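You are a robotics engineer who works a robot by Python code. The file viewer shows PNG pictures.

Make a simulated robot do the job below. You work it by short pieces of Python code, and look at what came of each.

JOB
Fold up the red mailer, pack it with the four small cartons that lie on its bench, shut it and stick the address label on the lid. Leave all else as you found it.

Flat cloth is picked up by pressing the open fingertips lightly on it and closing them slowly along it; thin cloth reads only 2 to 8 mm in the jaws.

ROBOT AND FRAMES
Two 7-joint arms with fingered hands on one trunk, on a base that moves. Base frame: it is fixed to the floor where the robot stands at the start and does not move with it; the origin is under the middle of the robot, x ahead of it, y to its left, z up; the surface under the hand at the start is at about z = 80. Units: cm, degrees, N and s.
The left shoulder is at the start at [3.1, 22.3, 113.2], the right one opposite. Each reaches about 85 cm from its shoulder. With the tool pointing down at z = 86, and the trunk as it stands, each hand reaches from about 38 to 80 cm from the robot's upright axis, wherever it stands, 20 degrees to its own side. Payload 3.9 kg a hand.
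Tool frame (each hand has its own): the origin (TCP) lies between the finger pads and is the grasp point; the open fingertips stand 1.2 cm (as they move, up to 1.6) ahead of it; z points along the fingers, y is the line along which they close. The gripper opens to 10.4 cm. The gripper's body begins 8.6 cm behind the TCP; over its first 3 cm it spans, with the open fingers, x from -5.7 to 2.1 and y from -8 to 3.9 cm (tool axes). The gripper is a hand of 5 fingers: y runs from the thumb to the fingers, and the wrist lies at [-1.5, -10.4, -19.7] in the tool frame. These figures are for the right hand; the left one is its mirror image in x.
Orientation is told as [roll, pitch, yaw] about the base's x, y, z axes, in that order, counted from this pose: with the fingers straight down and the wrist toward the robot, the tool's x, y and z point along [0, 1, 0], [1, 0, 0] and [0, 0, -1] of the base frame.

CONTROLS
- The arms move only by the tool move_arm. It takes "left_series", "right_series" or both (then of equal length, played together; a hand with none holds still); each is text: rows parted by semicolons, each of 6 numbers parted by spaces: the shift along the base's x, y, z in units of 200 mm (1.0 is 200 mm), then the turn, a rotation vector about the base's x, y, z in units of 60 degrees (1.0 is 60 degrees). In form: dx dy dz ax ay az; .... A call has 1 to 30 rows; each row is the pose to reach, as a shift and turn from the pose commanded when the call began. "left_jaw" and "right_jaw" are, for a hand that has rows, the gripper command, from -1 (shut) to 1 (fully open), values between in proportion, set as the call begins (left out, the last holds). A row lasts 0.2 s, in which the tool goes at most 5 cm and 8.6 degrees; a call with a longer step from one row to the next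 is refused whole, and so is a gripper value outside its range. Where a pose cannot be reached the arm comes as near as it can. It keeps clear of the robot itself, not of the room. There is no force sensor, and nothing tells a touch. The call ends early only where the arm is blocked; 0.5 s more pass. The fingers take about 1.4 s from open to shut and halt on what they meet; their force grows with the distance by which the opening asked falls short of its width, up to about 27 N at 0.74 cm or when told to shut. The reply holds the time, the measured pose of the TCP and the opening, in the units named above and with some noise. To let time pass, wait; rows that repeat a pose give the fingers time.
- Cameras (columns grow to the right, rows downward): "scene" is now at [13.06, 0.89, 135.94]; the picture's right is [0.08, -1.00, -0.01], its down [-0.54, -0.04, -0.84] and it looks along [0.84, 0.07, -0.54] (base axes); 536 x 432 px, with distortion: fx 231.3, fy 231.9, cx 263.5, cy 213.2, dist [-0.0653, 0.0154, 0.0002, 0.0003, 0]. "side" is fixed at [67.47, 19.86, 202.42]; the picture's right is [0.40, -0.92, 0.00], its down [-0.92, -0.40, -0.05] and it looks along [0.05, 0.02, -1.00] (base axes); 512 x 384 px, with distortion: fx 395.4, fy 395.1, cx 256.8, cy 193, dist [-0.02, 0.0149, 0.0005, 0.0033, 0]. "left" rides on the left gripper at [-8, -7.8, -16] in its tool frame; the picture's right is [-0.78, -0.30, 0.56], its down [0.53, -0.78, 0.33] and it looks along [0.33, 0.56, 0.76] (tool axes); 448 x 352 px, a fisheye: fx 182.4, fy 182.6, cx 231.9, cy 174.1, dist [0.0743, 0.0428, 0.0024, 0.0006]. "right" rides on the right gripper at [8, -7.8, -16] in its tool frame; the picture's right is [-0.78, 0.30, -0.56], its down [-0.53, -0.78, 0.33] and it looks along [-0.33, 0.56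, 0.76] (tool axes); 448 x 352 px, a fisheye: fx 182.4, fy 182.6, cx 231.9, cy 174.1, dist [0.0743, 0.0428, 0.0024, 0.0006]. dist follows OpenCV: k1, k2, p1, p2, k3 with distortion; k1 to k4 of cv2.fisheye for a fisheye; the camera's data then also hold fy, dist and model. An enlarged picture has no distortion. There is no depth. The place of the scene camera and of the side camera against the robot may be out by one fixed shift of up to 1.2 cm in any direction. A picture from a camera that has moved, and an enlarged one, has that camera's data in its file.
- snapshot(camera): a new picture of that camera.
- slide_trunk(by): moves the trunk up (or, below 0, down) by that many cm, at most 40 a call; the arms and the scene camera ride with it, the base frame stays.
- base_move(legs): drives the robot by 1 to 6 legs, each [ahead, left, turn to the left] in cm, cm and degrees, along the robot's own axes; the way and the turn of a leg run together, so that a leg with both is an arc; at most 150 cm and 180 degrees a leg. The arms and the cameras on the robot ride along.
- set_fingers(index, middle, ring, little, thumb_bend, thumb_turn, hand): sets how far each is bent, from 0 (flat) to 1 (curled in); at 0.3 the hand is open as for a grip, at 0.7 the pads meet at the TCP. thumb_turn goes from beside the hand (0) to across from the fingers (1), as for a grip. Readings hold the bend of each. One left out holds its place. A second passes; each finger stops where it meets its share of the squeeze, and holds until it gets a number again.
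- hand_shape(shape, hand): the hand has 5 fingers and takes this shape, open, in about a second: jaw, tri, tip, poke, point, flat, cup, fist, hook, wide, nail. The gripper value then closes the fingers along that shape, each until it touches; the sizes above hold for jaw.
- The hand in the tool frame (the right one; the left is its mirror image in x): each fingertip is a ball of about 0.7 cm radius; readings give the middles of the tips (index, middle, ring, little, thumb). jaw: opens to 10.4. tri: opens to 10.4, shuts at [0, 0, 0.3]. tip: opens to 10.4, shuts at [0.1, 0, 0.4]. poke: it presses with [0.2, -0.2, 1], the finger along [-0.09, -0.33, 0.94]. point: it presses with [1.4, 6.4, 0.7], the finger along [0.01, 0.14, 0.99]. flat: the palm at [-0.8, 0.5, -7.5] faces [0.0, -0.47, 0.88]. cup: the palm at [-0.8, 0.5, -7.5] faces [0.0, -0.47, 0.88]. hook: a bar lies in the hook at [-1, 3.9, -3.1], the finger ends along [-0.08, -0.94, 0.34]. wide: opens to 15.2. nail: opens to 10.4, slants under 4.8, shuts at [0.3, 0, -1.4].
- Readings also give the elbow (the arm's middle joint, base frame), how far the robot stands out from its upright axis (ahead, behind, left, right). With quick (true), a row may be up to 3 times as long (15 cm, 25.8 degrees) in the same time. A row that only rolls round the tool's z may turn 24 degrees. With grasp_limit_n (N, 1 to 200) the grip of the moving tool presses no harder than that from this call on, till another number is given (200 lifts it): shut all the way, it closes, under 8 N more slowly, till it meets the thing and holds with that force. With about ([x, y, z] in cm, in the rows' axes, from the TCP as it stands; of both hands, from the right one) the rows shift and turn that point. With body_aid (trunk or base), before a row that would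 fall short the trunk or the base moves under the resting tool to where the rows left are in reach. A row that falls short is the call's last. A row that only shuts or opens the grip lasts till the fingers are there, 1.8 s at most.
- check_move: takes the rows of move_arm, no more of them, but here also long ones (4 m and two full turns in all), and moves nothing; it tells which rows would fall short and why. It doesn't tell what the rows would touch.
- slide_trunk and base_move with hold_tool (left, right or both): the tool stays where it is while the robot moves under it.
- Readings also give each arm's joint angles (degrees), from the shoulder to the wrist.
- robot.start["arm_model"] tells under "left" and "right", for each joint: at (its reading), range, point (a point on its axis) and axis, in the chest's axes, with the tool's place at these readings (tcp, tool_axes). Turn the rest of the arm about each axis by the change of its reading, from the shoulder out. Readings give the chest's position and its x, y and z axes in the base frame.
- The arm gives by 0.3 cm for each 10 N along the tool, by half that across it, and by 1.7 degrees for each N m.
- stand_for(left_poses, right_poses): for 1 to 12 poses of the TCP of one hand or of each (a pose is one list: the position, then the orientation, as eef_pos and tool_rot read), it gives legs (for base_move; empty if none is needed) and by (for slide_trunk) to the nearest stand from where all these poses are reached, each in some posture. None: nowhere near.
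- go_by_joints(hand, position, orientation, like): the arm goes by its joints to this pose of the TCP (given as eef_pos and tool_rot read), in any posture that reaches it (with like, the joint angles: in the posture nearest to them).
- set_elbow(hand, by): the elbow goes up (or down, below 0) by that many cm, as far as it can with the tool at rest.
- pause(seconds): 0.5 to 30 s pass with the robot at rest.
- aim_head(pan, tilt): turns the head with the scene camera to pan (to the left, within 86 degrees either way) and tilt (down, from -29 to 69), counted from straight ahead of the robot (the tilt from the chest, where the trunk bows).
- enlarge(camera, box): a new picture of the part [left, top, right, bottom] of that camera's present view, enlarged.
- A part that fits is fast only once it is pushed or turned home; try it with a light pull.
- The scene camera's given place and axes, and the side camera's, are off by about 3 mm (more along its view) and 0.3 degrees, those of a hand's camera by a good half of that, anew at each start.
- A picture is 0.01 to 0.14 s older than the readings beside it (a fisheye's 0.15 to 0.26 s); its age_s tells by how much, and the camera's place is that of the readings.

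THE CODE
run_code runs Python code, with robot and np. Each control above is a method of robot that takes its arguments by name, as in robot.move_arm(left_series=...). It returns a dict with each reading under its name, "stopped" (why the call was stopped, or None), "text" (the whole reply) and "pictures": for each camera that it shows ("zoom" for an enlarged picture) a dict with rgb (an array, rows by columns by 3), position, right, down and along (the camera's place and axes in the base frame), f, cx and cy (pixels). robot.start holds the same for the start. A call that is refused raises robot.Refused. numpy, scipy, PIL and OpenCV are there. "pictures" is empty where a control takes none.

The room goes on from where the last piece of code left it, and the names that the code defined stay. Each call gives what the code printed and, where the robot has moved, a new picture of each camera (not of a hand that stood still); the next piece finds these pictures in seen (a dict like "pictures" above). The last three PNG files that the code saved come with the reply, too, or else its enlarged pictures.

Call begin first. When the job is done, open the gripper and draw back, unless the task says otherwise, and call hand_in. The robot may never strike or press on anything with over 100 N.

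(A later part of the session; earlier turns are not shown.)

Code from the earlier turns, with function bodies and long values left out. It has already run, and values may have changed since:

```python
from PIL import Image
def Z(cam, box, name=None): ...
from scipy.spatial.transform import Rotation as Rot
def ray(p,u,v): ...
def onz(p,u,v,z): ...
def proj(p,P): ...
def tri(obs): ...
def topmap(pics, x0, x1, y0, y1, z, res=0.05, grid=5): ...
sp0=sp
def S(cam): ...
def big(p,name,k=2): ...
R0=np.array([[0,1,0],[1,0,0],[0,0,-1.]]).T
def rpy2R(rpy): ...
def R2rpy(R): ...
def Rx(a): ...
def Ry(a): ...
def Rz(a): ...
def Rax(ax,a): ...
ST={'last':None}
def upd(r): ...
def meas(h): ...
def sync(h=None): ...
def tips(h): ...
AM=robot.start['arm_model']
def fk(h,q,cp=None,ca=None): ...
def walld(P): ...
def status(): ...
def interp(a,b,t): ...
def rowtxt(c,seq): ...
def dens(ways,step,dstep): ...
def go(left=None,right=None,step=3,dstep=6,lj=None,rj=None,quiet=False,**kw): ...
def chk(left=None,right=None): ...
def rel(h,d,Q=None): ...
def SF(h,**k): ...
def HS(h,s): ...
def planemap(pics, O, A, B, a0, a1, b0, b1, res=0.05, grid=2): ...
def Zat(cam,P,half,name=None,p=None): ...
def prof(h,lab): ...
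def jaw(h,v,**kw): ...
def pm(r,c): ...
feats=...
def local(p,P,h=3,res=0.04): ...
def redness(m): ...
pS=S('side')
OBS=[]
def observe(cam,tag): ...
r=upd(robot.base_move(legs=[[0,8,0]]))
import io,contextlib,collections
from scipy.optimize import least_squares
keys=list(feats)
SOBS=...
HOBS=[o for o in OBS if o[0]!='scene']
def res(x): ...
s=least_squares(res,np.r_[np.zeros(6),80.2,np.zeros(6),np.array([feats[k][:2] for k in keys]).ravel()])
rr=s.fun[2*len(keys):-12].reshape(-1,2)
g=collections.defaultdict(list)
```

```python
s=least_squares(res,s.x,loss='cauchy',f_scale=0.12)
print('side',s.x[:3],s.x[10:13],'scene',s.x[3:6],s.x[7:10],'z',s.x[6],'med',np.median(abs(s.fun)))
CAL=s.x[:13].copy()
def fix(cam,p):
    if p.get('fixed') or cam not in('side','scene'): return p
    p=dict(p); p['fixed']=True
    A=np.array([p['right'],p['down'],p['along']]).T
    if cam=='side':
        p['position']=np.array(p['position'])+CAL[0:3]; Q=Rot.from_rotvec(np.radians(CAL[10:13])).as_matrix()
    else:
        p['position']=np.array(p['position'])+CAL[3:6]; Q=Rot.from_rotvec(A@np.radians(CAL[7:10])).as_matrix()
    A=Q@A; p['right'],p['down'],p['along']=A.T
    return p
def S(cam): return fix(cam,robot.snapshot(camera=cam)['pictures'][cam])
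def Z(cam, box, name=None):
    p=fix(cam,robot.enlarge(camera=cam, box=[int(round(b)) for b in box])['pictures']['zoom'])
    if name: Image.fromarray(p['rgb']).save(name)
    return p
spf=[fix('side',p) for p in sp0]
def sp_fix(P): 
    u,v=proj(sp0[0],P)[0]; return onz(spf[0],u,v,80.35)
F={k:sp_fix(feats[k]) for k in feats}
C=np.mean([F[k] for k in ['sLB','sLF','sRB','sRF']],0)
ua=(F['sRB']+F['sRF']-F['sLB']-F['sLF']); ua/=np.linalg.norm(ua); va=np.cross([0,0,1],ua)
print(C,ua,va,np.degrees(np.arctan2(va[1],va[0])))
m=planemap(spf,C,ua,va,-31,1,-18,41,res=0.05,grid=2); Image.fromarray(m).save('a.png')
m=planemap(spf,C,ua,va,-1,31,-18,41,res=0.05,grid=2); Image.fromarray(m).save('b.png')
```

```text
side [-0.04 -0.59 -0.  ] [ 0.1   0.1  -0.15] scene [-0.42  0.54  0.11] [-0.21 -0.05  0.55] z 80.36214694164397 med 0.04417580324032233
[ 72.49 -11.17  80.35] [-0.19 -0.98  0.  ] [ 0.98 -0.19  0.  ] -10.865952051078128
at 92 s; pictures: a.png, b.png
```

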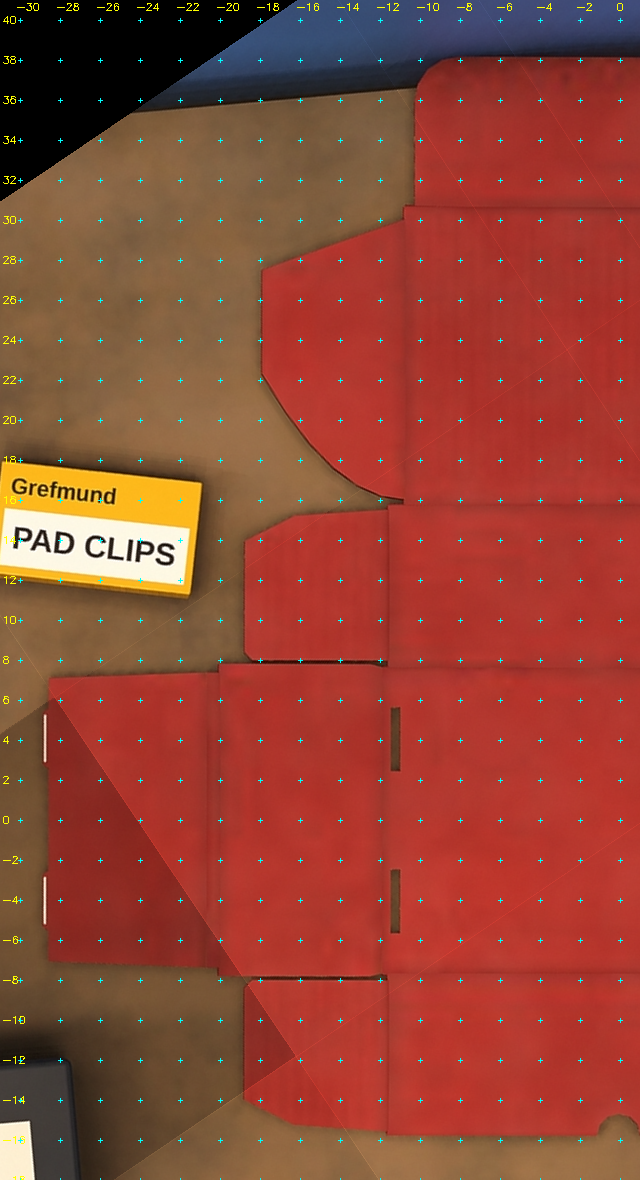

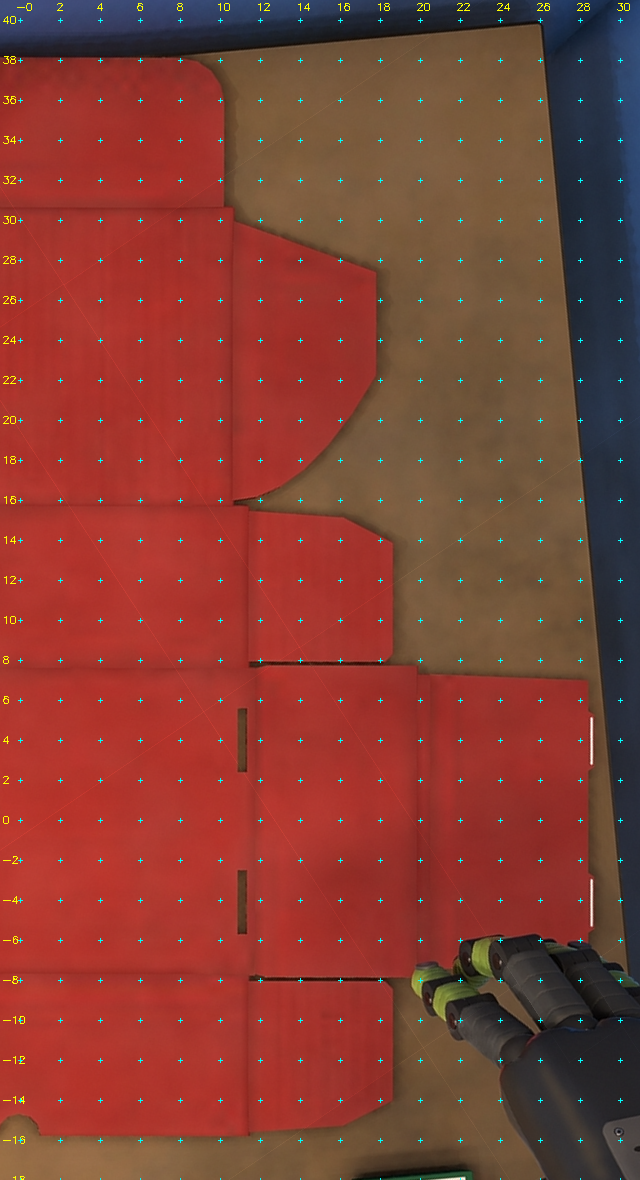

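```python
from scipy.spatial import cKDTree
def ik(h,tg,q0,cp=None,ca=None,it=60):
    q=np.array(q0,float); lo,hi=np.array(AM[h]['range']).T
    for _ in range(it):
        p,R,P,A=fk(h,q,cp,ca)
        e=np.r_[tg[0]-p,20*Rot.from_matrix(tg[1]@R.T).as_rotvec()]
        if np.linalg.norm(e)<0.05: break
        J=np.vstack([np.cross(A,p-P).T,20*A.T])
        free=np.ones(7,bool)
        for k in range(3):
            Jf=J*free
            dq=np.degrees(Jf.T@np.linalg.solve(Jf@Jf.T+2*np.eye(6),e))
            b=((q<=lo+1e-6)&(dq<0))|((q>=hi-1e-6)&(dq>0))
            if not (b&free).any(): break
            free&=~b
        dq*=min(1,10/np.abs(dq).max())
        q=np.clip(q+dq,lo,hi)
    return q,np.linalg.norm(e)
def grid_quad(a,b,c,d,n=14):
    s,t=np.meshgrid(np.linspace(0,1,n),np.linspace(0,1,n)); s=s.reshape(-1,1);t=t.reshape(-1,1)
    a,b,c,d=map(np.array,(a,b,c,d)); return (1-s)*(1-t)*a+s*(1-t)*b+s*t*c+(1-s)*t*d
cardP=np.vstack([grid_quad([66.8,39,80],[70.7,81.3,80],[86.3,79.7,106.4],[82.4,37.4,106.4],25),grid_quad([85.8,37.2,80],[89.7,79.5,80],[86.3,79.7,106.4],[82.4,37.4,106.4],25)])
dispP=np.vstack([grid_quad([52,19,z],[53,31.5,z],[67.5,30.5,z],[66.3,18,z],8) for z in (81,83,85,87.3)])
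TREE={'card':cKDTree(cardP),'disp':cKDTree(dispP)}
def body(h,q,cp=None,ca=None,tg=None):
    p,R,P,A=fk(h,q,cp,ca); s=1 if h=='right' else -1
    if tg is not None: p,R=tg
    out=[]
    for t in np.linspace(0.3,1,4): out.append((*(P[1]+(P[3]-P[1])*t),6.0 if t<1 else 7.3))
    for t in np.linspace(0,1,5): out.append((*(P[4]+(P[5]-P[4])*t),5.0 if t<1 else 6))
    for loc,r in [([-1.5,-6,-15.5],4.3),([-1.6,-2.5,-12],4),([-1.7,1,-9],3.8),([8,-7.8,-16],3),([4,-8.5,-17.5],2)]:
        out.append((*(p+R@np.array([loc[0]*s,loc[1],loc[2]])),r))
    return np.array(out)
NAMES=['up1','up2','up3','elbow','fa0','fa1','fa2','fa3','wrist','h0','h1','h2','cam','camarm']
def tdepth(P): return (P[:,0]-38.6)*0.996-(P[:,1]+38.6)*0.092
def clear(B):
    P=B[:,:3]; r=B[:,3]; d={}
    d['wall']=walld(P)-r
    d['back']=72.5-tdepth(P)-r
    td=tdepth(P); d['table']=np.hypot(np.maximum(-td,0),np.maximum(P[:,2]-80,0))-r
    for k in TREE: d[k]=TREE[k].query(P)[0]-r
    return d
def worst(B):
    d=clear(B); k=min(d,key=lambda k:d[k].min()); i=int(np.argmin(d[k])); return round(float(d[k][i]),1),k,NAMES[i]
def armgap(BL,BR):
    D=np.linalg.norm(BL[:,None,:3]-BR[None,:,:3],axis=-1)-BL[:,None,3]-BR[None,:,3]
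    i,j=np.unravel_index(np.argmin(D),D.shape); return round(float(D[i,j]),1),NAMES[i],NAMES[j]
def chest_at(x,y,hd,dz=0):
    Q=Rz(hd); return np.array([x,y,113.5+dz])+Q@[-0.76,-0.1,0], Q@Ry(4.27)
def simulate(out,q=None,cp=None,ca=None):
    r=ST['last']; q={h:np.array(r[h+'_joint angles'],float) for h in ['left','right']} if q is None else dict(q)
    n=len(next(iter(out.values()))); W={h:(99,) for h in out}; E={h:0 for h in out}; G=(99,)
    for i in range(n):
        B={}
        for h in ['left','right']:
            if h in out:
                q[h],e=ik(h,out[h][i],q[h],cp,ca); E[h]=max(E[h],round(e,1))
            B[h]=body(h,q[h],cp,ca)
            if h in out: W[h]=min(W[h],worst(B[h]))
        G=min(G,armgap(B['left'],B['right']))
    return q,W,E,G
BL={'C':np.array([72.47,-11.09,80.0]),'yaw':-10.87}
def Bp(u,v,w=0): return BL['C']+Rz(BL['yaw'])@np.array([v,-u,w])
def Bd(u,v,w=0): return Rz(BL['yaw'])@np.array([v,-u,w],float)
def BR(yaw=0,pitch=0,roll=0): return Rz(BL['yaw']+yaw)@Ry(pitch)@Rx(roll)@R0
def toB(P):
    d=(np.atleast_2d(P)-BL['C'])@Rz(BL['yaw']); return np.squeeze(np.stack([-d[:,1],d[:,0],d[:,2]],-1))
def at(P,R,loc): return (np.array(P,float)-R@np.array(loc,float),R)
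def trypose(stand,poses):
    cp,ca=chest_at(*stand); Bs={}
    s=''
    for h,tg in poses:
        q0={'left':[75,35,-50,105,55,-95,55],'right':[60,30,-25,100,40,-90,15]}[h]
        q,e=ik(h,tg,q0,cp,ca,it=150); B=body(h,q,cp,ca); Bs[h]=B
        s+='  %s e%.1f q%s %s'%(h[0],e,np.round(q).astype(int),worst(B))
    if len(Bs)==2: s+=' gap %s'%(armgap(Bs['left'],Bs['right']),)
    print(stand,s)
for st in [(0.8,24.7,-5.4),(10,24,-20),(15,24,-30),(18,22,-25),(20,20,-20)]:
    trypose(st,[('left',(Bp(-6,2,1.3),BR(-45))),('right',(Bp(4,-13,0),BR(0,-20)))])
    trypose(st,[('left',(Bp(-6,-2,1.3),BR(-20))),('right',(Bp(15,20,0),BR(40,-20)))])
```

```text
(0.8, 24.7, -5.4)   l e12.9 q[ 78 -23 -82   6  87 -27 -25] (5.1, 'disp', 'wrist')  r e0.0 q[ 28  33 -19  93  14 -53  29] (5.0, 'table', 'h2') gap (3.5, 'cam', 'cam')
(0.8, 24.7, -5.4)   l e9.6 q[ 79 -23 -98   6  74 -30  21] (5.3, 'disp', 'h1')  r e20.7 q[ 76  16 -19   2  87 -33 -89] (6.5, 'table', 'h2') gap (8.9, 'cam', 'cam')
(10, 24, -20)   l e1.9 q[ 81 -16 -68   5  76 -42 -21] (6.4, 'table', 'h2')  r e0.0 q[ 29  27 -28 101  13 -56  26] (5.0, 'table', 'h2') gap (8.3, 'cam', 'h2')
(10, 24, -20)   l e0.0 q[ 74  -8 -67  36  37 -57  36] (6.5, 'table', 'h2')  r e17.5 q[ 77   4 -23   2  86 -36 -89] (6.2, 'table', 'h2') gap (2.1, 'cam', 'cam')
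(15, 24, -30)   l e0.0 q[ 70  12 -63  55  51 -56  13] (6.0, 'disp', 'elbow')  r e0.0 q[ 30  22 -34 103  14 -56  22] (5.0, 'table', 'h2') gap (8.7, 'cam', 'h2')
(15, 24, -30)   l e0.0 q[ 68  12 -67  69  31 -72  53] (4.7, 'disp', 'elbow')  r e16.9 q[ 77  -4 -25   2  86 -36 -89] (6.0, 'table', 'h2') gap (2.4, 'cam', 'cam')
(18, 22, -25)   l e0.0 q[ 69  10 -65  61  49 -58  16] (5.3, 'disp', 'elbow')  r e0.0 q[ 21  29 -30 114  10 -60  28] (5.0, 'table', 'h2') gap (8.7, 'cam', 'h2')
(18, 22, -25)   l e0.0 q[ 67   9 -69  74  30 -74  55] (4.1, 'disp', 'elbow')  r e11.9 q[ 77   2 -23   2  84 -42 -88] (6.1, 'table', 'h2') gap (6.2, 'cam', 'cam')
(20, 20, -20)   l e0.0 q[ 68   7 -67  65  48 -59  17] (5.0, 'disp', 'elbow')  r e0.0 q[ 13  33 -27 123   6 -62  34] (5.0, 'table', 'h2') gap (8.7, 'cam', 'h2')
(20, 20, -20)   l e0.0 q[ 66   7 -71  78  29 -75  55] (3.7, 'disp', 'elbow')  r e8.0 q[ 76   9 -21   3  84 -46 -87] (6.0, 'table', 'h2') gap (9.4, 'cam', 'fa1')
at 92 s; pictures: none, as the robot has not moved
```

```python
robot.aim_head(pan=-25,tilt=48); upd(robot.pause(seconds=0.5))
pS=S('side'); pH=S('scene')
cart={'shims':[46,-14.5,81.5],'seals':[48,-26.3,81.5],'pins':[51.5,12,81.5],'clips':[92,11.7,81.5]}
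ZZ={}
rows=[]
for k,P in cart.items():
    a=Zat('side',P,10,p=pS); b=Zat('scene',P,8,p=pH); ZZ[k]=(a,b)
    # height by best match of top maps
    best=[]
    for z in np.arange(80.5,84,0.1):
        ma=topmap([a],P[0]-2,P[0]+2,P[1]-2,P[1]+2,z,res=0.05,grid=0).astype(np.float32).mean(-1); mb=topmap([b],P[0]-2,P[0]+2,P[1]-2,P[1]+2,z,res=0.05,grid=0).astype(np.float32).mean(-1)
        best.append((np.corrcoef(ma.ravel(),mb.ravel())[0,1],z))
    c,z=max(best); print(k,c,z); cart[k][2]=z
    rows.append(np.hstack([topmap([p],P[0]-7,P[0]+7,P[1]-7,P[1]+7,z,res=0.04,grid=2) for p in (a,b)]))
Image.fromarray(np.vstack([np.hstack(rows[:2]),np.hstack(rows[2:])])).save('a.png')
```

```text
shims 0.16482130538283238 81.29999999999995
seals 0.8108275531249038 81.69999999999993
pins 0.9830881926697702 81.49999999999994
clips 0.9040098242831444 81.39999999999995
at 94 s; pictures: scene, side, a.png
```

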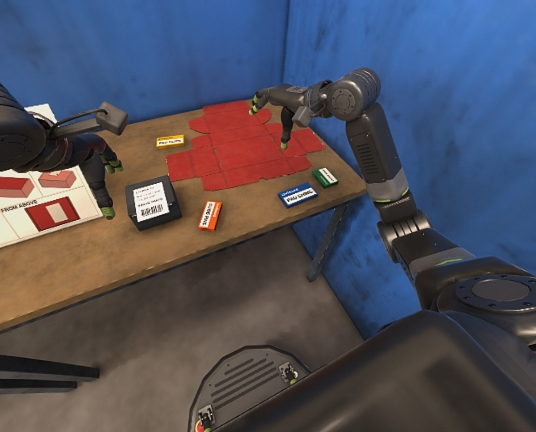

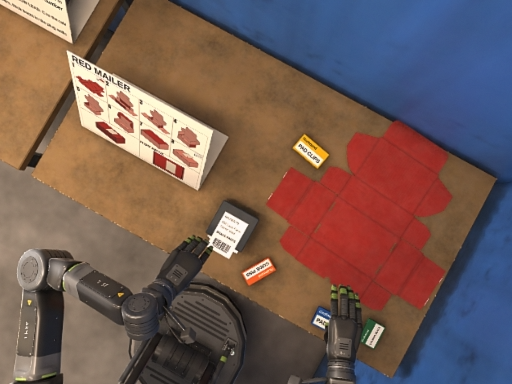

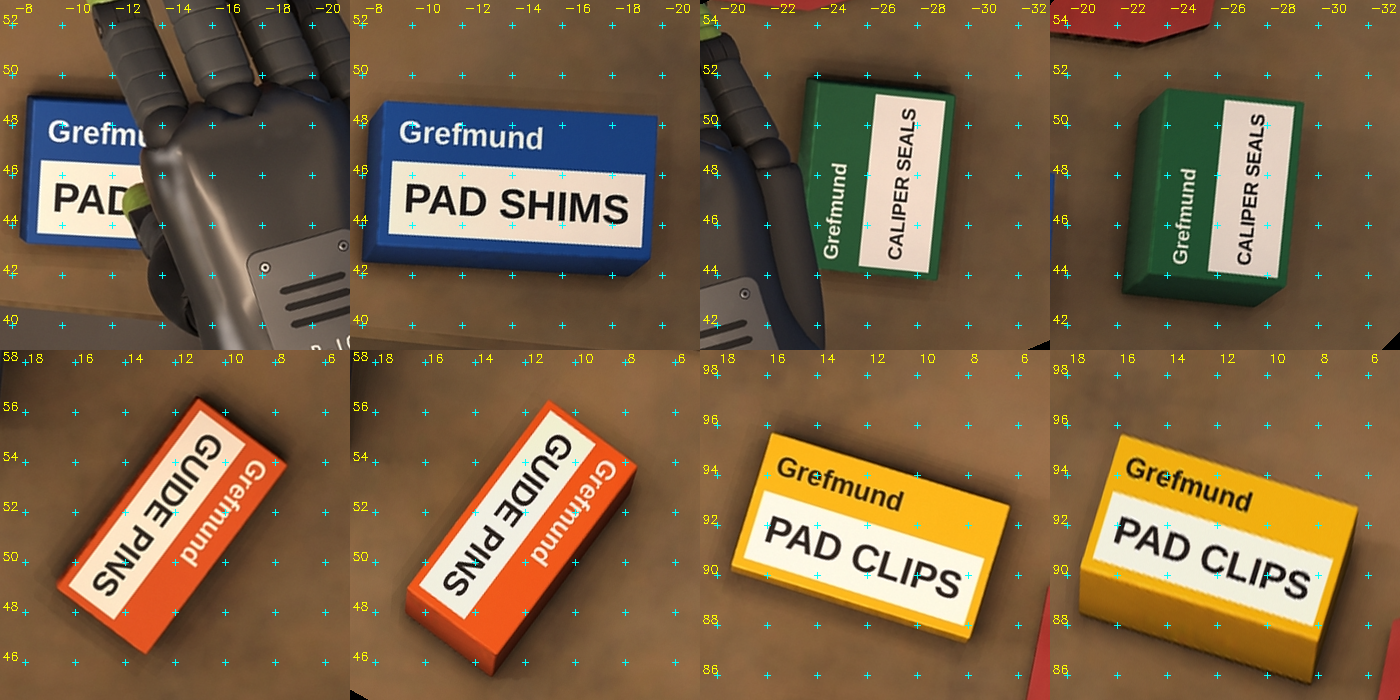

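```python
_go=go
def go(left=None,right=None,step=3,dstep=6,minc=2.0,ming=0.5,**kw):
    ways={}
    if left is not None: ways['left']=left if isinstance(left,list) else [left]
    if right is not None: ways['right']=right if isinstance(right,list) else [right]
    out=dens(ways,max(step,2),max(dstep,5))
    q,W,E,G=simulate(out)
    bad=any(W[h][0]<minc for h in W) or any(E[h]>0.6 for h in E) or G[0]<ming
    if bad or not kw.get('quiet'): print('plan',W,E,G,{h:np.round(q[h]).astype(int) for h in W})
    if bad: raise RuntimeError('plan refused')
    r=_go(left=left,right=right,step=step,dstep=dstep,**kw)
    for h in W:
        w=worst(body(h,r[h+'_joint angles']))
        if w[0]<3.5 or not kw.get('quiet'): print('  clearance',h,w)
    return r
def jv(gap): return float(np.clip(gap/10.4*2-1,-1,1))
def Rw(yaw,pitch=0,roll=0): return Rz(yaw)@Ry(pitch)@Rx(roll)@R0
CART={'shims':dict(c=[45.83,-14.16],yaw=-3,w=5.7,l=11.0,h=1.35),'seals':dict(c=[47.5,-26.4],yaw=-5.3,w=7.4,l=5.45,h=1.7),'pins':dict(c=[51.4,12.1],yaw=53,w=4.4,l=9.4,h=1.5),'clips':dict(c=[91.57,11.92],yaw=-17,w=5.5,l=9.9,h=1.45)}
def gpose(k,z,h='right',c=None,yaw=None):
    d=CART[k]; c=d['c'] if c is None else c; yaw=d['yaw'] if yaw is None else yaw
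    return at([c[0],c[1],z],Rw(yaw),[-0.3 if h=='right' else 0.3,0,0])
go(left=([46,50,102],Rw(0)))
go(right=gpose('shims',90),rj=jv(8.5))
go(right=gpose('shims',84),step=2)
p,R=meas('right'); Zat('scene',p,10,'a.png'); Zat('right',p+[0,0,-2],9,'b.png')
```

```text
plan {'left': (20.4, 'disp', 'h2')} {'left': 0} (22.9, 'cam', 'cam') {'left': array([ 74,  70, -48, 128,  67, -93,  55])}
left pos [ 46.06  49.99 101.97] rpy [ 0.  -0.1 -0.3] gap 10.40 q [ 74  70 -48 128  67 -92  55] elb [ 21.  75. 110.] err [ 0.06 -0.01 -0.03] 0.3deg
right pos [ 53.4   -7.1  101.72] rpy [ -0.1 -24.6  15.5] gap 10.29 q [ 40  37  -4 114  49 -78   4] elb [ 17. -19.  93.] err [ 0.04  0.11 -0.05] 0.0deg
base [0.82, 24.66, -5.4] chest [0.1, 24.44, 113.2] t 96.7 stopped None
  clearance left (27.1, 'table', 'h2')
plan {'right': (11.6, 'wall', 'elbow')} {'right': 0} (39.6, 'cam', 'cam') {'right': array([ 29,  43,  -4, 115,  42, -93,  18])}
left pos [ 46.04  49.98 101.96] rpy [ 0.1 -0.1 -0.3] gap 10.40 q [ 74  70 -48 128  67 -92  55] elb [ 21.  75. 110.] err [ 0.04 -0.02 -0.04] 0.3deg
right pos [ 45.83 -13.68  89.86] rpy [-0.1 -0.2 -3.1] gap 8.57 q [ 29  44  -5 115  42 -92  18] elb [ 11. -21.  92.] err [-0.02  0.18 -0.14] 0.2deg
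base [0.82, 24.66, -5.4] chest [0.08, 24.43, 113.2] t 99.2 stopped None
  clearance right (11.5, 'wall', 'elbow')
plan {'right': (9.2, 'table', 'h2')} {'right': 0} (43.3, 'cam', 'cam') {'right': array([ 21,  42,  -5, 112,  38, -84,  16])}
left pos [ 46.03  49.98 101.96] rpy [ 0.  -0.1 -0.3] gap 10.40 q [ 74  70 -48 128  67 -93  55] elb [ 21.  75. 110.] err [ 0.03 -0.02 -0.04] 0.3deg
right pos [ 45.72 -13.74  83.87] rpy [-0.1 -0.2 -3.1] gap 8.84 q [ 21  42  -5 113  38 -83  17] elb [  9. -21.  90.] err [-0.13  0.12 -0.13] 0.2deg
base [0.82, 24.66, -5.4] chest [0.08, 24.44, 113.2] t 100.4 stopped None
  clearance right (9.0, 'table', 'h2')
at 100 s; pictures: scene, right, left, side, a.png, b.png
```

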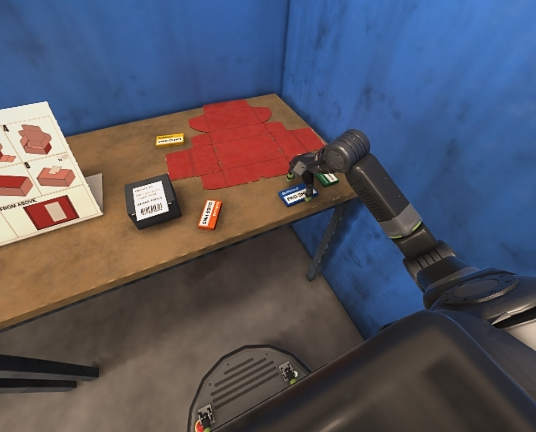

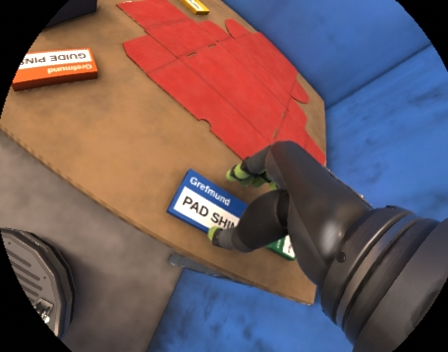

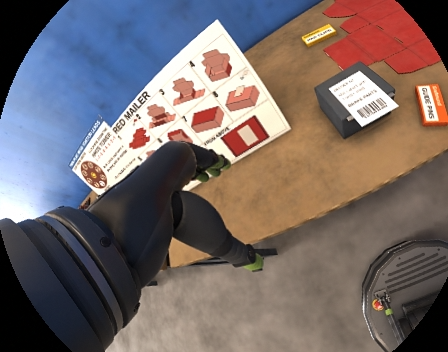

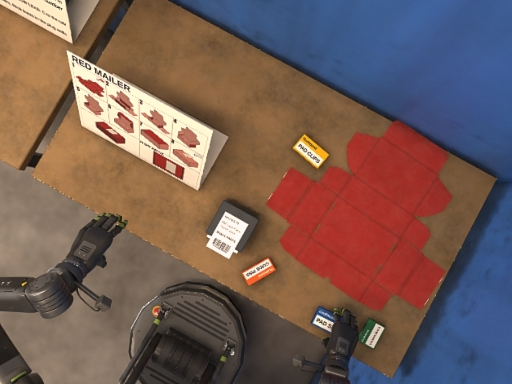

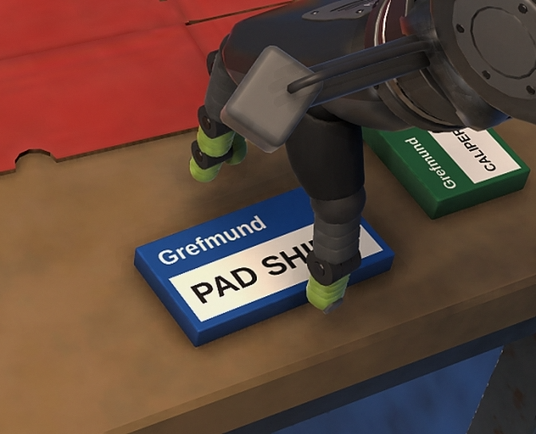

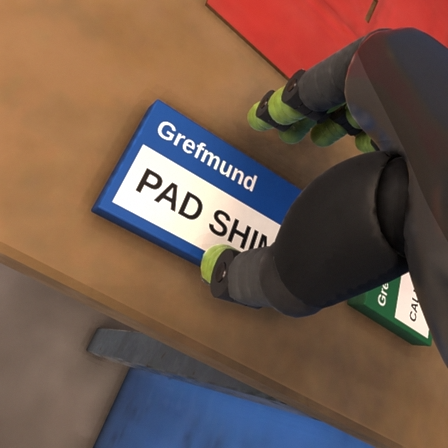

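```python
go(right=gpose('shims',81.45),step=1,quiet=True); print(tips('right'))
jaw('right',-1,grasp_limit_n=8); jaw('right',-1); status(); print(ST['last']['right_fingertips'])
go(right=rel('right',[0,0,3]),step=1,quiet=True)
go(right=rel('right',[0,0,8]),step=3)
p,R=meas('right'); Zat('scene',p,10,'a.png'); Zat('right',p+[0,0,-1],9,'b.png')
```

```text
[[ 50.61 -13.57  80.71]
 [ 50.72 -15.24  80.91]
 [ 50.69 -16.92  81.25]
 [ 50.53 -18.53  82.74]
 [ 40.92 -13.63  80.99]]
left pos [ 46.03  49.98 101.96] rpy [ 0.1 -0.1 -0.3] gap 10.40 q [ 74  70 -48 128  67 -93  55] elb [ 21.  75. 110.] err [ 0.03 -0.02 -0.04] 0.3deg
right pos [ 45.85 -13.89  81.33] rpy [-0.1 -0.2 -3.1] gap 6.50 q [ 18  41  -5 111  36 -80  16] elb [  8. -20.  89.] err [ 0.   -0.03 -0.12] 0.2deg
base [0.82, 24.66, -5.4] chest [0.08, 24.43, 113.2] t 104.4 stopped None
[[0.55, 4.35, 0.64], [-1.13, 3.27, 0.38], [-2.7, 3.72, -0.07], [-4.4, 3.99, -1.24], [0.1, -3.47, 0.33]]
plan {'right': (11.2, 'wall', 'elbow')} {'right': 0} (42.3, 'cam', 'cam') {'right': array([ 33,  44,  -5, 115,  44, -96,  19])}
left pos [ 46.05  49.97 101.92] rpy [ 0.1 -0.1 -0.3] gap 10.40 q [ 74  70 -48 128  66 -92  55] elb [ 21.  76. 110.] err [ 0.05 -0.03 -0.08] 0.3deg
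right pos [ 45.74 -13.67  92.17] rpy [-0.2 -0.1 -3.2] gap 6.46 q [ 32  44  -4 115  43 -96  18] elb [ 13. -22.  93.] err [-0.11  0.19 -0.28] 0.3deg
base [0.82, 24.66, -5.4] chest [0.09, 24.46, 113.52] t 107.2 stopped None
  clearance right (11.6, 'wall', 'elbow')
at 107 s; pictures: scene, right, side, a.png, b.png
```

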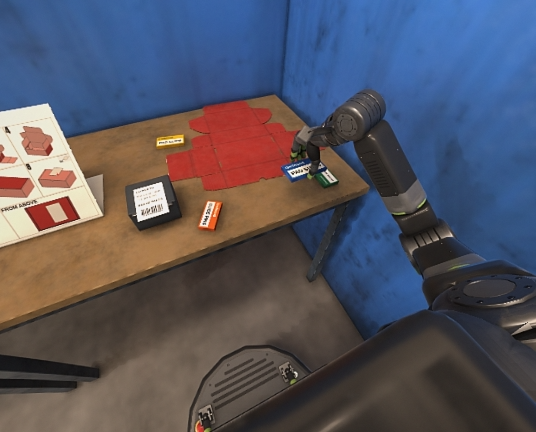

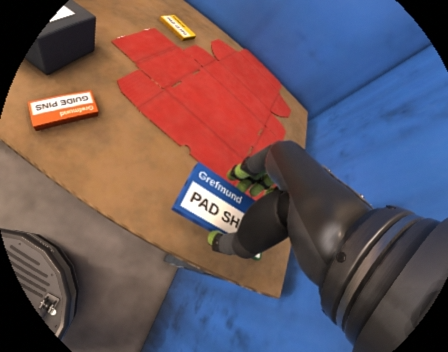

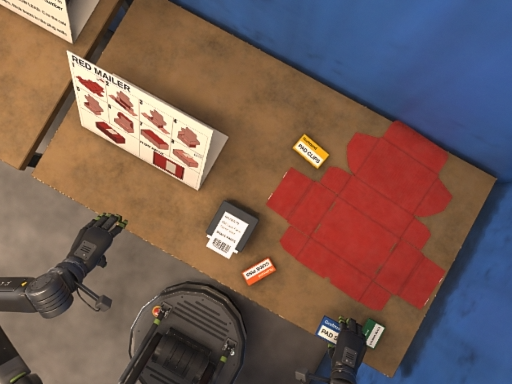

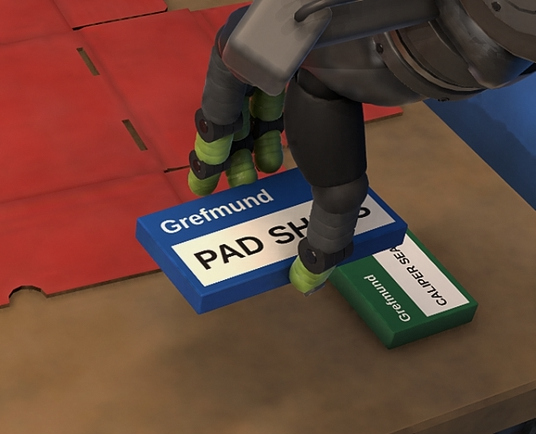

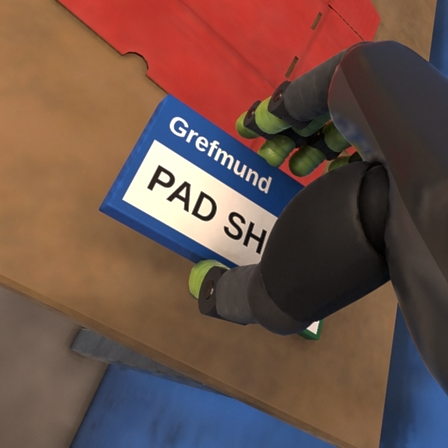

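```python
r=SF('right',index=0.65); print(r['right_fingertips'],r['right_finger_gap'])
go(right=[([50,-5,94],Rw(0)),([54,8,95],Rw(10))],step=3,quiet=True); print(ST['last']['right_fingertips'])
r=upd(robot.base_move(legs=[[0,22,0]])); sync(); status()
robot.aim_head(pan=0,tilt=48)
```

```text
[[0.73, 3.45, 0.83], [-1.13, 3.27, 0.38], [-2.7, 3.72, -0.07], [-4.4, 3.99, -1.24], [-0.03, -3.59, 0.29]] 5.49
[[0.71, 3.2, 0.8], [-1.24, 3.25, 0.37], [-2.7, 3.72, -0.07], [-4.4, 3.99, -1.24], [-0.03, -3.59, 0.29]]
left pos [ 48.26  72.5  102.03] rpy [-0.1 -0.3 -0.4] gap 10.40 q [ 74  70 -48 128  66 -92  55] elb [ 23.  98. 110.] err [0. 0. 0.] 0.0deg
right pos [56.03 30.91 94.8 ] rpy [0.  0.1 9.6] gap 5.45 q [  55   18  -31  103   31 -101   24] elb [28. 13. 95.] err [0. 0. 0.] 0.0deg
base [2.81, 46.36, -5.4] chest [2.17, 47.1, 113.51] t 112.8 stopped None
at 114 s; pictures: scene, right, left, side
```

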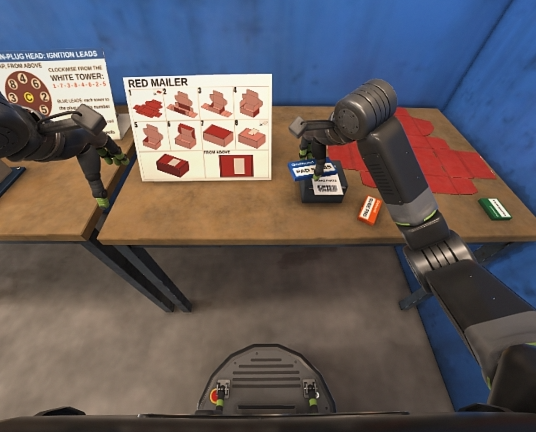

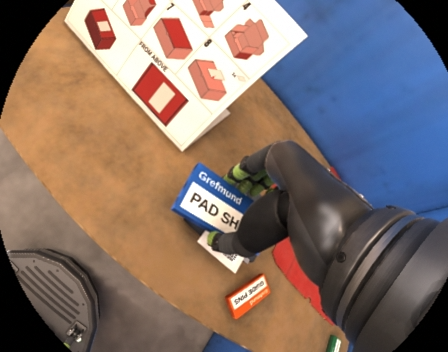

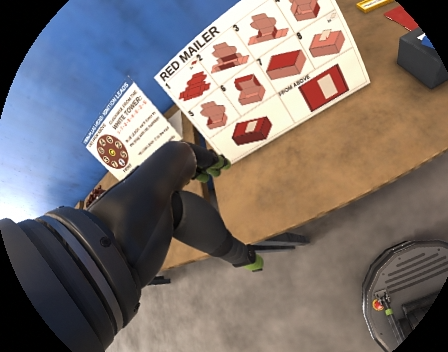

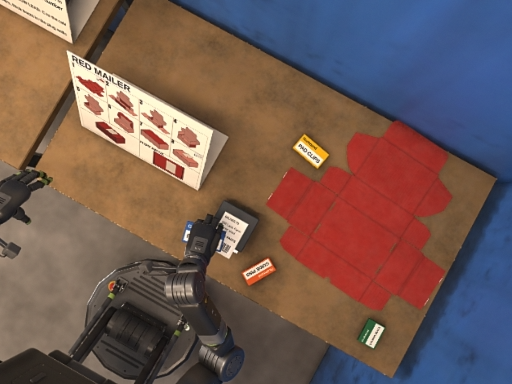

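```python
a=Z('scene',[125,85,205,150]); b=Z('scene',[195,85,275,150]); c=Z('scene',[130,120,210,185]); d=Z('scene',[195,120,275,185])
Image.fromarray(np.vstack([np.hstack([a['rgb'],b['rgb']]),np.hstack([c['rgb'],d['rgb']])])).save('a.png')
go(left=([44,86,103],Rw(0)),quiet=True)
def place(k,c,yaw,z=81.5,gap=None):
    go(right=gpose(k,94,c=c,yaw=yaw),quiet=True)
    go(right=gpose(k,83,c=c,yaw=yaw),step=2.5,quiet=True)
    go(right=gpose(k,z,c=c,yaw=yaw),step=0.8,quiet=True)
    jaw('right',jv(CART[k]['w']+2.5)); jaw('right',jv(CART[k]['w']+2.5))
    print(ST['last']['right_fingertips'])
    go(right=gpose(k,95,c=c,yaw=yaw),step=2.5,quiet=True)
    CART[k]['c']=list(c); CART[k]['yaw']=yaw
place('shims',[58,64],10,z=81.55); status()
```

```text
[[0.54, 4.78, 0.44], [-1.21, 4.7, 0.37], [-2.65, 4.84, -0.02], [-4.27, 4.88, -1.47], [-0.05, -4.88, 0.27]]
left pos [ 43.87  86.16 102.85] rpy [-0.2 -0.4  0.1] gap 10.40 q [ 71 101 -51 125  83 -69  34] elb [  7. 102. 116.] err [-0.13  0.16 -0.15] 0.5deg
right pos [58.06 64.34 95.1 ] rpy [ 0.  -0.3  9.9] gap 8.28 q [ 94 -18 -86  57  55 -74  63] elb [ 36.  33. 113.] err [0.11 0.04 0.1 ] 0.3deg
base [2.82, 46.36, -5.4] chest [2.08, 47.19, 113.76] t 125.7 stopped None
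at 126 s; pictures: scene, right, left, side, a.png
```

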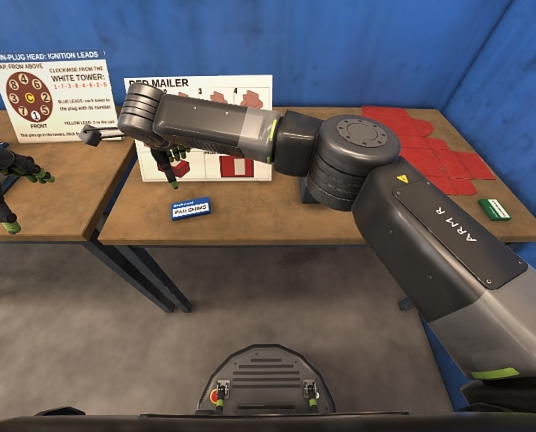

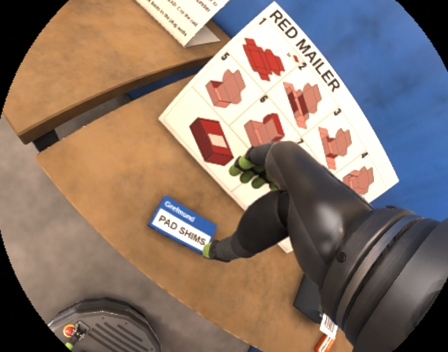

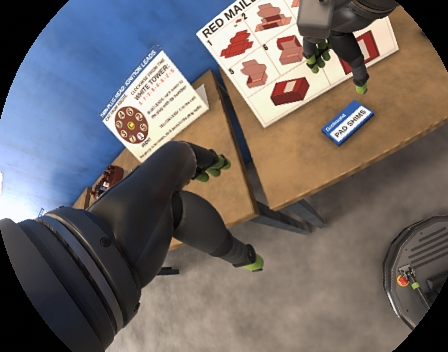

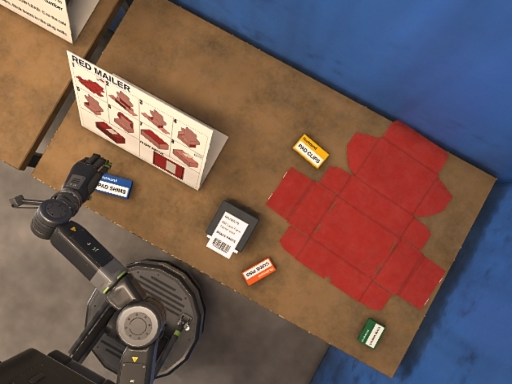

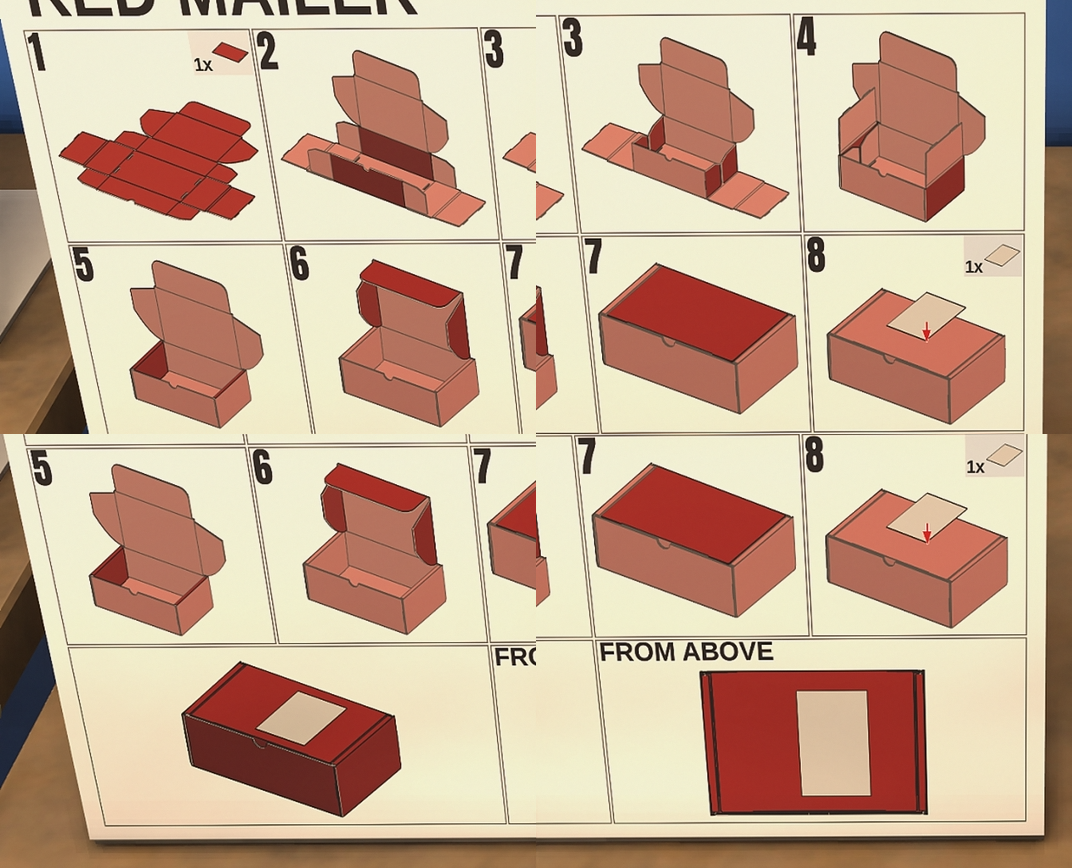

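```python
def pick(k,z=81.65,open_=None):
    g=min(10.4,CART[k]['w']+2.6) if open_ is None else open_
    go(right=gpose(k,94),rj=jv(g),quiet=True)
    go(right=gpose(k,83.5),step=2.5,quiet=True)
    go(right=gpose(k,z),step=0.8,quiet=True); print(tips('right')[:,2])
    jaw('right',-1,grasp_limit_n=8); jaw('right',-1)
    print(ST['last']['right_finger_gap'],ST['last']['right_fingertips'])
    go(right=rel('right',[0,0,2]),step=1,quiet=True)
    go(right=rel('right',[0,0,10]),step=3,quiet=True)
    print(ST['last']['right_finger_gap'])
go(right=([54,35,96],Rw(25)),quiet=True)
pick('pins'); status()
p,R=meas('right'); Zat('right',p+[0,0,-1],9,'b.png')
```

```text
[81.26 81.17 81.6  82.85 81.28]
4.2 [[0.59, 2.59, 0.37], [-1.09, 2.63, 0.27], [-2.75, 2.53, 0.13], [-4.37, 4.33, -1.21], [0.15, -3.06, 0.3]]
4.2
left pos [ 43.92  85.97 102.8 ] rpy [-0.1 -0.3  0.1] gap 10.40 q [ 71 101 -50 125  84 -70  34] elb [  7. 102. 116.] err [-0.08 -0.03 -0.2 ] 0.3deg
right pos [51.39 12.01 93.54] rpy [ 0.1 -0.2 52.8] gap 4.20 q [ 83  64 -74  90 107 -65 -37] elb [ 17.  -5. 110.] err [ 0.23 -0.27 -0.11] 0.3deg
base [2.82, 46.36, -5.4] chest [2.09, 47.1, 113.43] t 138.1 stopped None
at 138 s; pictures: scene, right, side, b.png
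```

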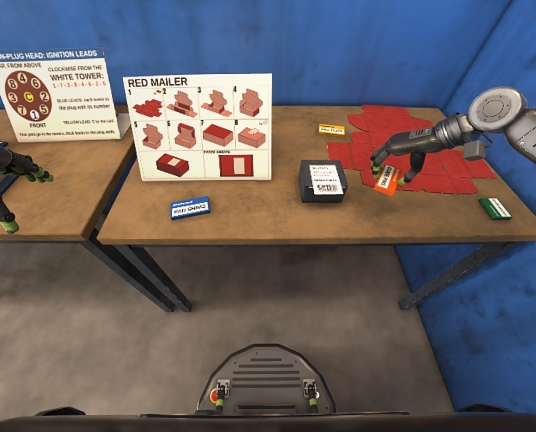

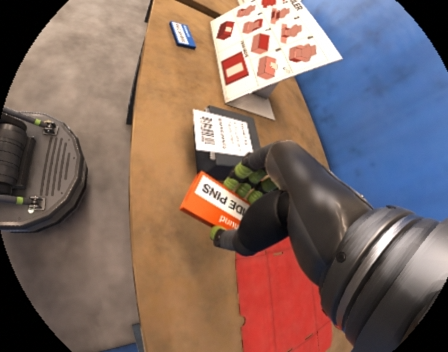

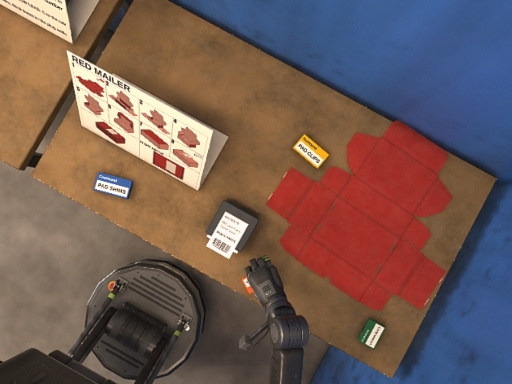

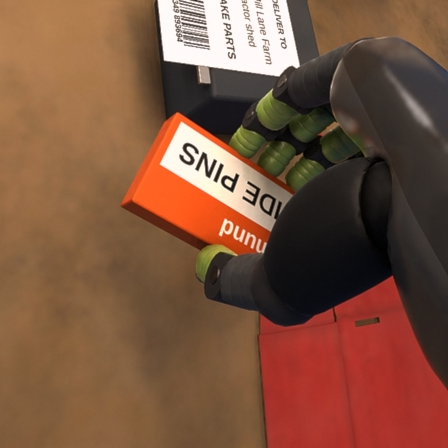

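```python
place('pins',[56.5,51.5],10,z=81.7)
go(right=([52,22,95],Rw(0)),quiet=True)
r=upd(robot.base_move(legs=[[0,-19,0]])); sync()
go(right=gpose('seals',94),rj=jv(9.6))
robot.aim_head(pan=-30,tilt=48)
```

```text
[[0.57, 4.07, 0.37], [-1.12, 4.12, 0.36], [-2.79, 4.19, 0.01], [-4.13, 4.34, -1.28], [-0.04, -4.18, 0.29]]
plan {'right': (6.0, 'wall', 'elbow')} {'right': 0} (46.2, 'cam', 'cam') {'right': array([ 88,  79, -81,  89,  82, -56,  11])}
left pos [ 42.34  66.88 102.91] rpy [-0.2 -0.2 -0.5] gap 10.40 q [ 70 102 -50 125  84 -69  34] elb [  6.  83. 116.] err [-0.01 -0.02  0.  ] 0.0deg
right pos [ 47.53 -25.94  94.04] rpy [ 0.1  0.1 -5.5] gap 9.66 q [ 86  79 -79  90  81 -57  12] elb [  7. -27. 112.] err [0.   0.16 0.04] 0.2deg
base [0.73, 28.53, -5.9] chest [0.14, 28.25, 113.51] t 156.4 stopped None
  clearance right (5.9, 'wall', 'elbow')
at 158 s; pictures: scene, right, left, side
```

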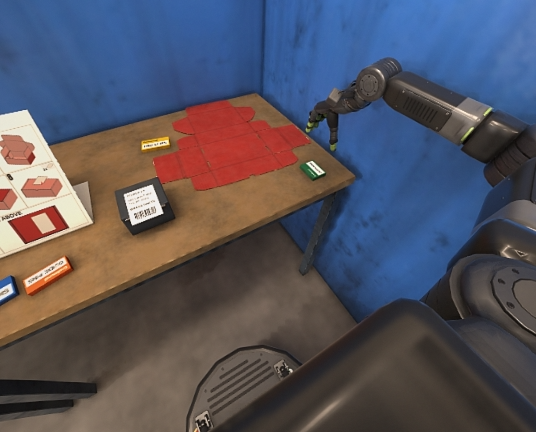

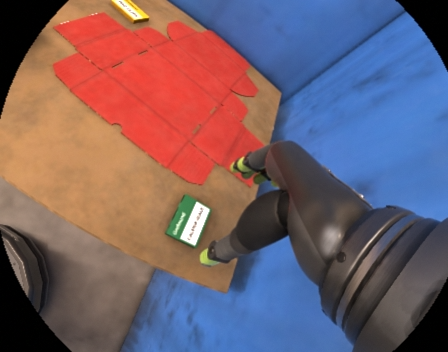

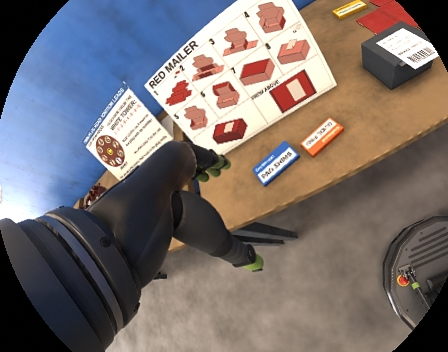

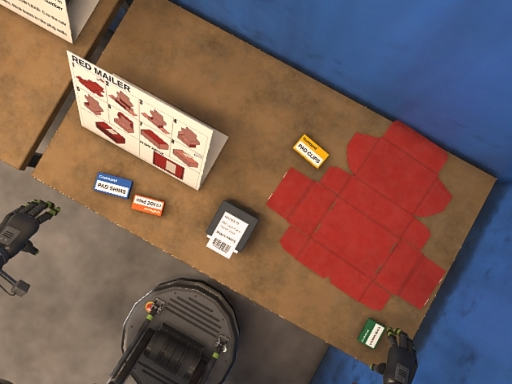

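```python
pick('seals',z=81.62,open_=9.6)
g=ST['last']['right_finger_gap']
assert 6.5<g<7.8
go(right=[([50,-10,95],Rw(0)),([55,12,95],Rw(5))],quiet=True)
r=upd(robot.base_move(legs=[[0,8,0]])); sync()
place('seals',[56,41.5],15,z=81.65); status()
robot.aim_head(pan=-10,tilt=48)
```

```text
[81.31 81.25 81.66 83.43 81.45]
7.11 [[0.6, 4.3, 0.38], [-1.12, 4.33, 0.4], [-2.86, 4.04, 0.01], [-4.32, 4.02, -1.18], [0.11, -4.36, 0.37]]
7.11
[[0.64, 5.56, 0.26], [-1.01, 5.71, 0.35], [-2.74, 5.69, 0.02], [-4.34, 5.46, -1.79], [-0.01, -5.73, 0.25]]
left pos [ 43.2   74.61 102.83] rpy [-0.3 -0.2 -0.6] gap 10.40 q [ 70 102 -50 125  83 -69  34] elb [  6.  90. 116.] err [ 0.01 -0.01  0.  ] 0.0deg
right pos [55.85 41.8  94.79] rpy [ 0.2  0.1 14.8] gap 9.47 q [ 92   5 -84  83  55 -75  60] elb [ 35.   9. 112.] err [-0.07  0.01 -0.21] 0.3deg
base [2.02, 36.18, -6.2] chest [1.02, 36.23, 113.63] t 182.6 stopped None
at 184 s; pictures: scene, right, left, side
```

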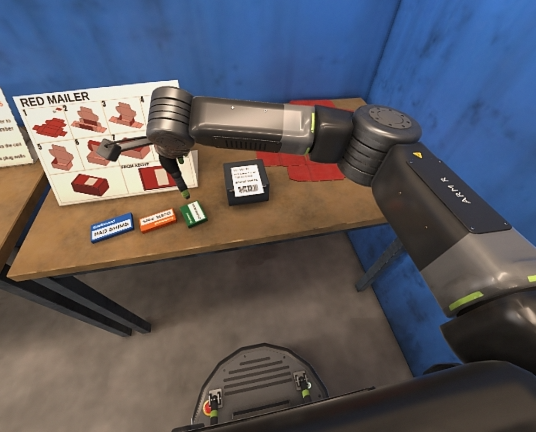

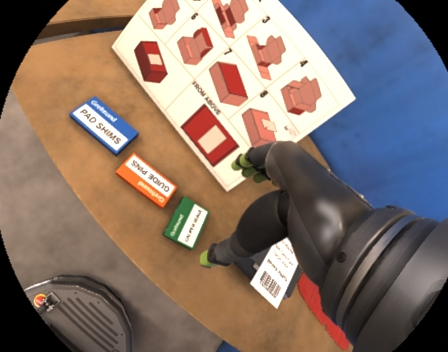

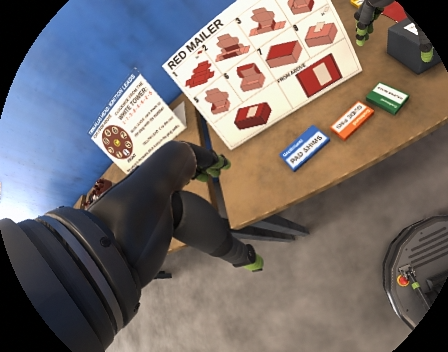

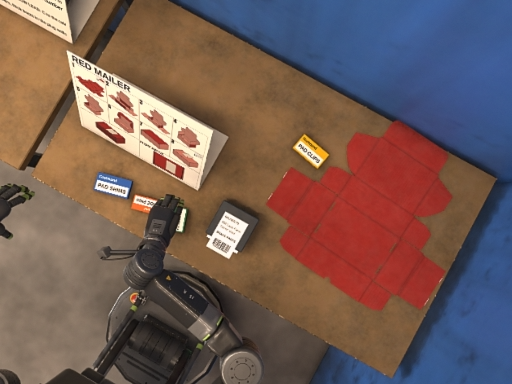

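```python
def drive(x,y,hd,minc=2.5):
    r=ST['last']; x0,y0,h0=r['robot x, y, heading']; dz=r['chest position'][2]-113.5
    for t in np.linspace(0,1,6):
        cp,ca=chest_at(x0+(x-x0)*t,y0+(y-y0)*t,h0+(hd-h0)*t,dz)
        W=[worst(body(h,r[h+'_joint angles'],cp,ca)) for h in ['left','right']]
        if min(W)[0]<minc: print(t,W); raise RuntimeError('drive refused')
    print('drive end',W)
    # arc leg: chord -> body velocity
    d=Rz(-h0)[:2,:2]@np.array([x-x0,y-y0]); th=np.radians(hd-h0)
    if abs(th)>1e-3:
        V=np.array([[np.sin(th),-(1-np.cos(th))],[1-np.cos(th),np.sin(th)]])/th; d=np.linalg.solve(V,d)
    r=upd(robot.base_move(legs=[[float(d[0]),float(d[1]),float(hd-h0)]])); sync(); status()
def Pr(a,l,z):
    x0,y0,h0=ST['last']['robot x, y, heading']; return np.array([x0,y0,0])+Rz(h0)@[a,l,z]
def Rr(yaw=0,pitch=0,roll=0): return Rw(ST['last']['robot x, y, heading'][2]+yaw,pitch,roll)
go(right=(Pr(50,-12,98),Rr(10)),rj=1,quiet=True)
go(left=(Pr(46,18,102),Rr(-15)))
drive(15,21,-30)
robot.aim_head(pan=0,tilt=45)
```

```text
plan {'left': (26.3, 'card', 'h2')} {'left': 0} (13.0, 'cam', 'cam') {'left': array([ 78,  50, -53, 121,  65, -92,  46])}
left pos [ 49.99  49.02 102.3 ] rpy [  0.2   0.  -21.1] gap 10.40 q [ 79  50 -53 121  65 -92  46] elb [ 31.  80. 108.] err [ 0.3  -0.09  0.3 ] 0.2deg
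right pos [50.33 18.78 97.89] rpy [0.1 0.1 3.8] gap 9.73 q [ 94  43 -81 114  61 -80  62] elb [ 26. -10. 113.] err [-0.1  -0.07 -0.11] 0.1deg
base [2.02, 36.18, -6.2] chest [1.07, 36.11, 113.48] t 188.5 stopped None
  clearance left (26.3, 'card', 'h2')
drive end [(14.0, 'card', 'elbow'), (3.1, 'wall', 'elbow')]
left pos [ 64.4   13.22 102.09] rpy [  0.2  -0.1 -44.9] gap 10.40 q [ 79  50 -53 121  65 -92  46] elb [ 60.  49. 109.] err [0. 0. 0.] 0.0deg
right pos [ 52.62 -14.78  97.74] rpy [  0.3   0.2 -20.2] gap 9.73 q [ 94  43 -81 114  61 -80  62] elb [ 18. -31. 113.] err [0. 0. 0.] 0.0deg
base [15.34, 20.85, -30.0] chest [14.69, 21.0, 113.44] t 190.7 stopped None
at 192 s; pictures: scene, right, left, side
```

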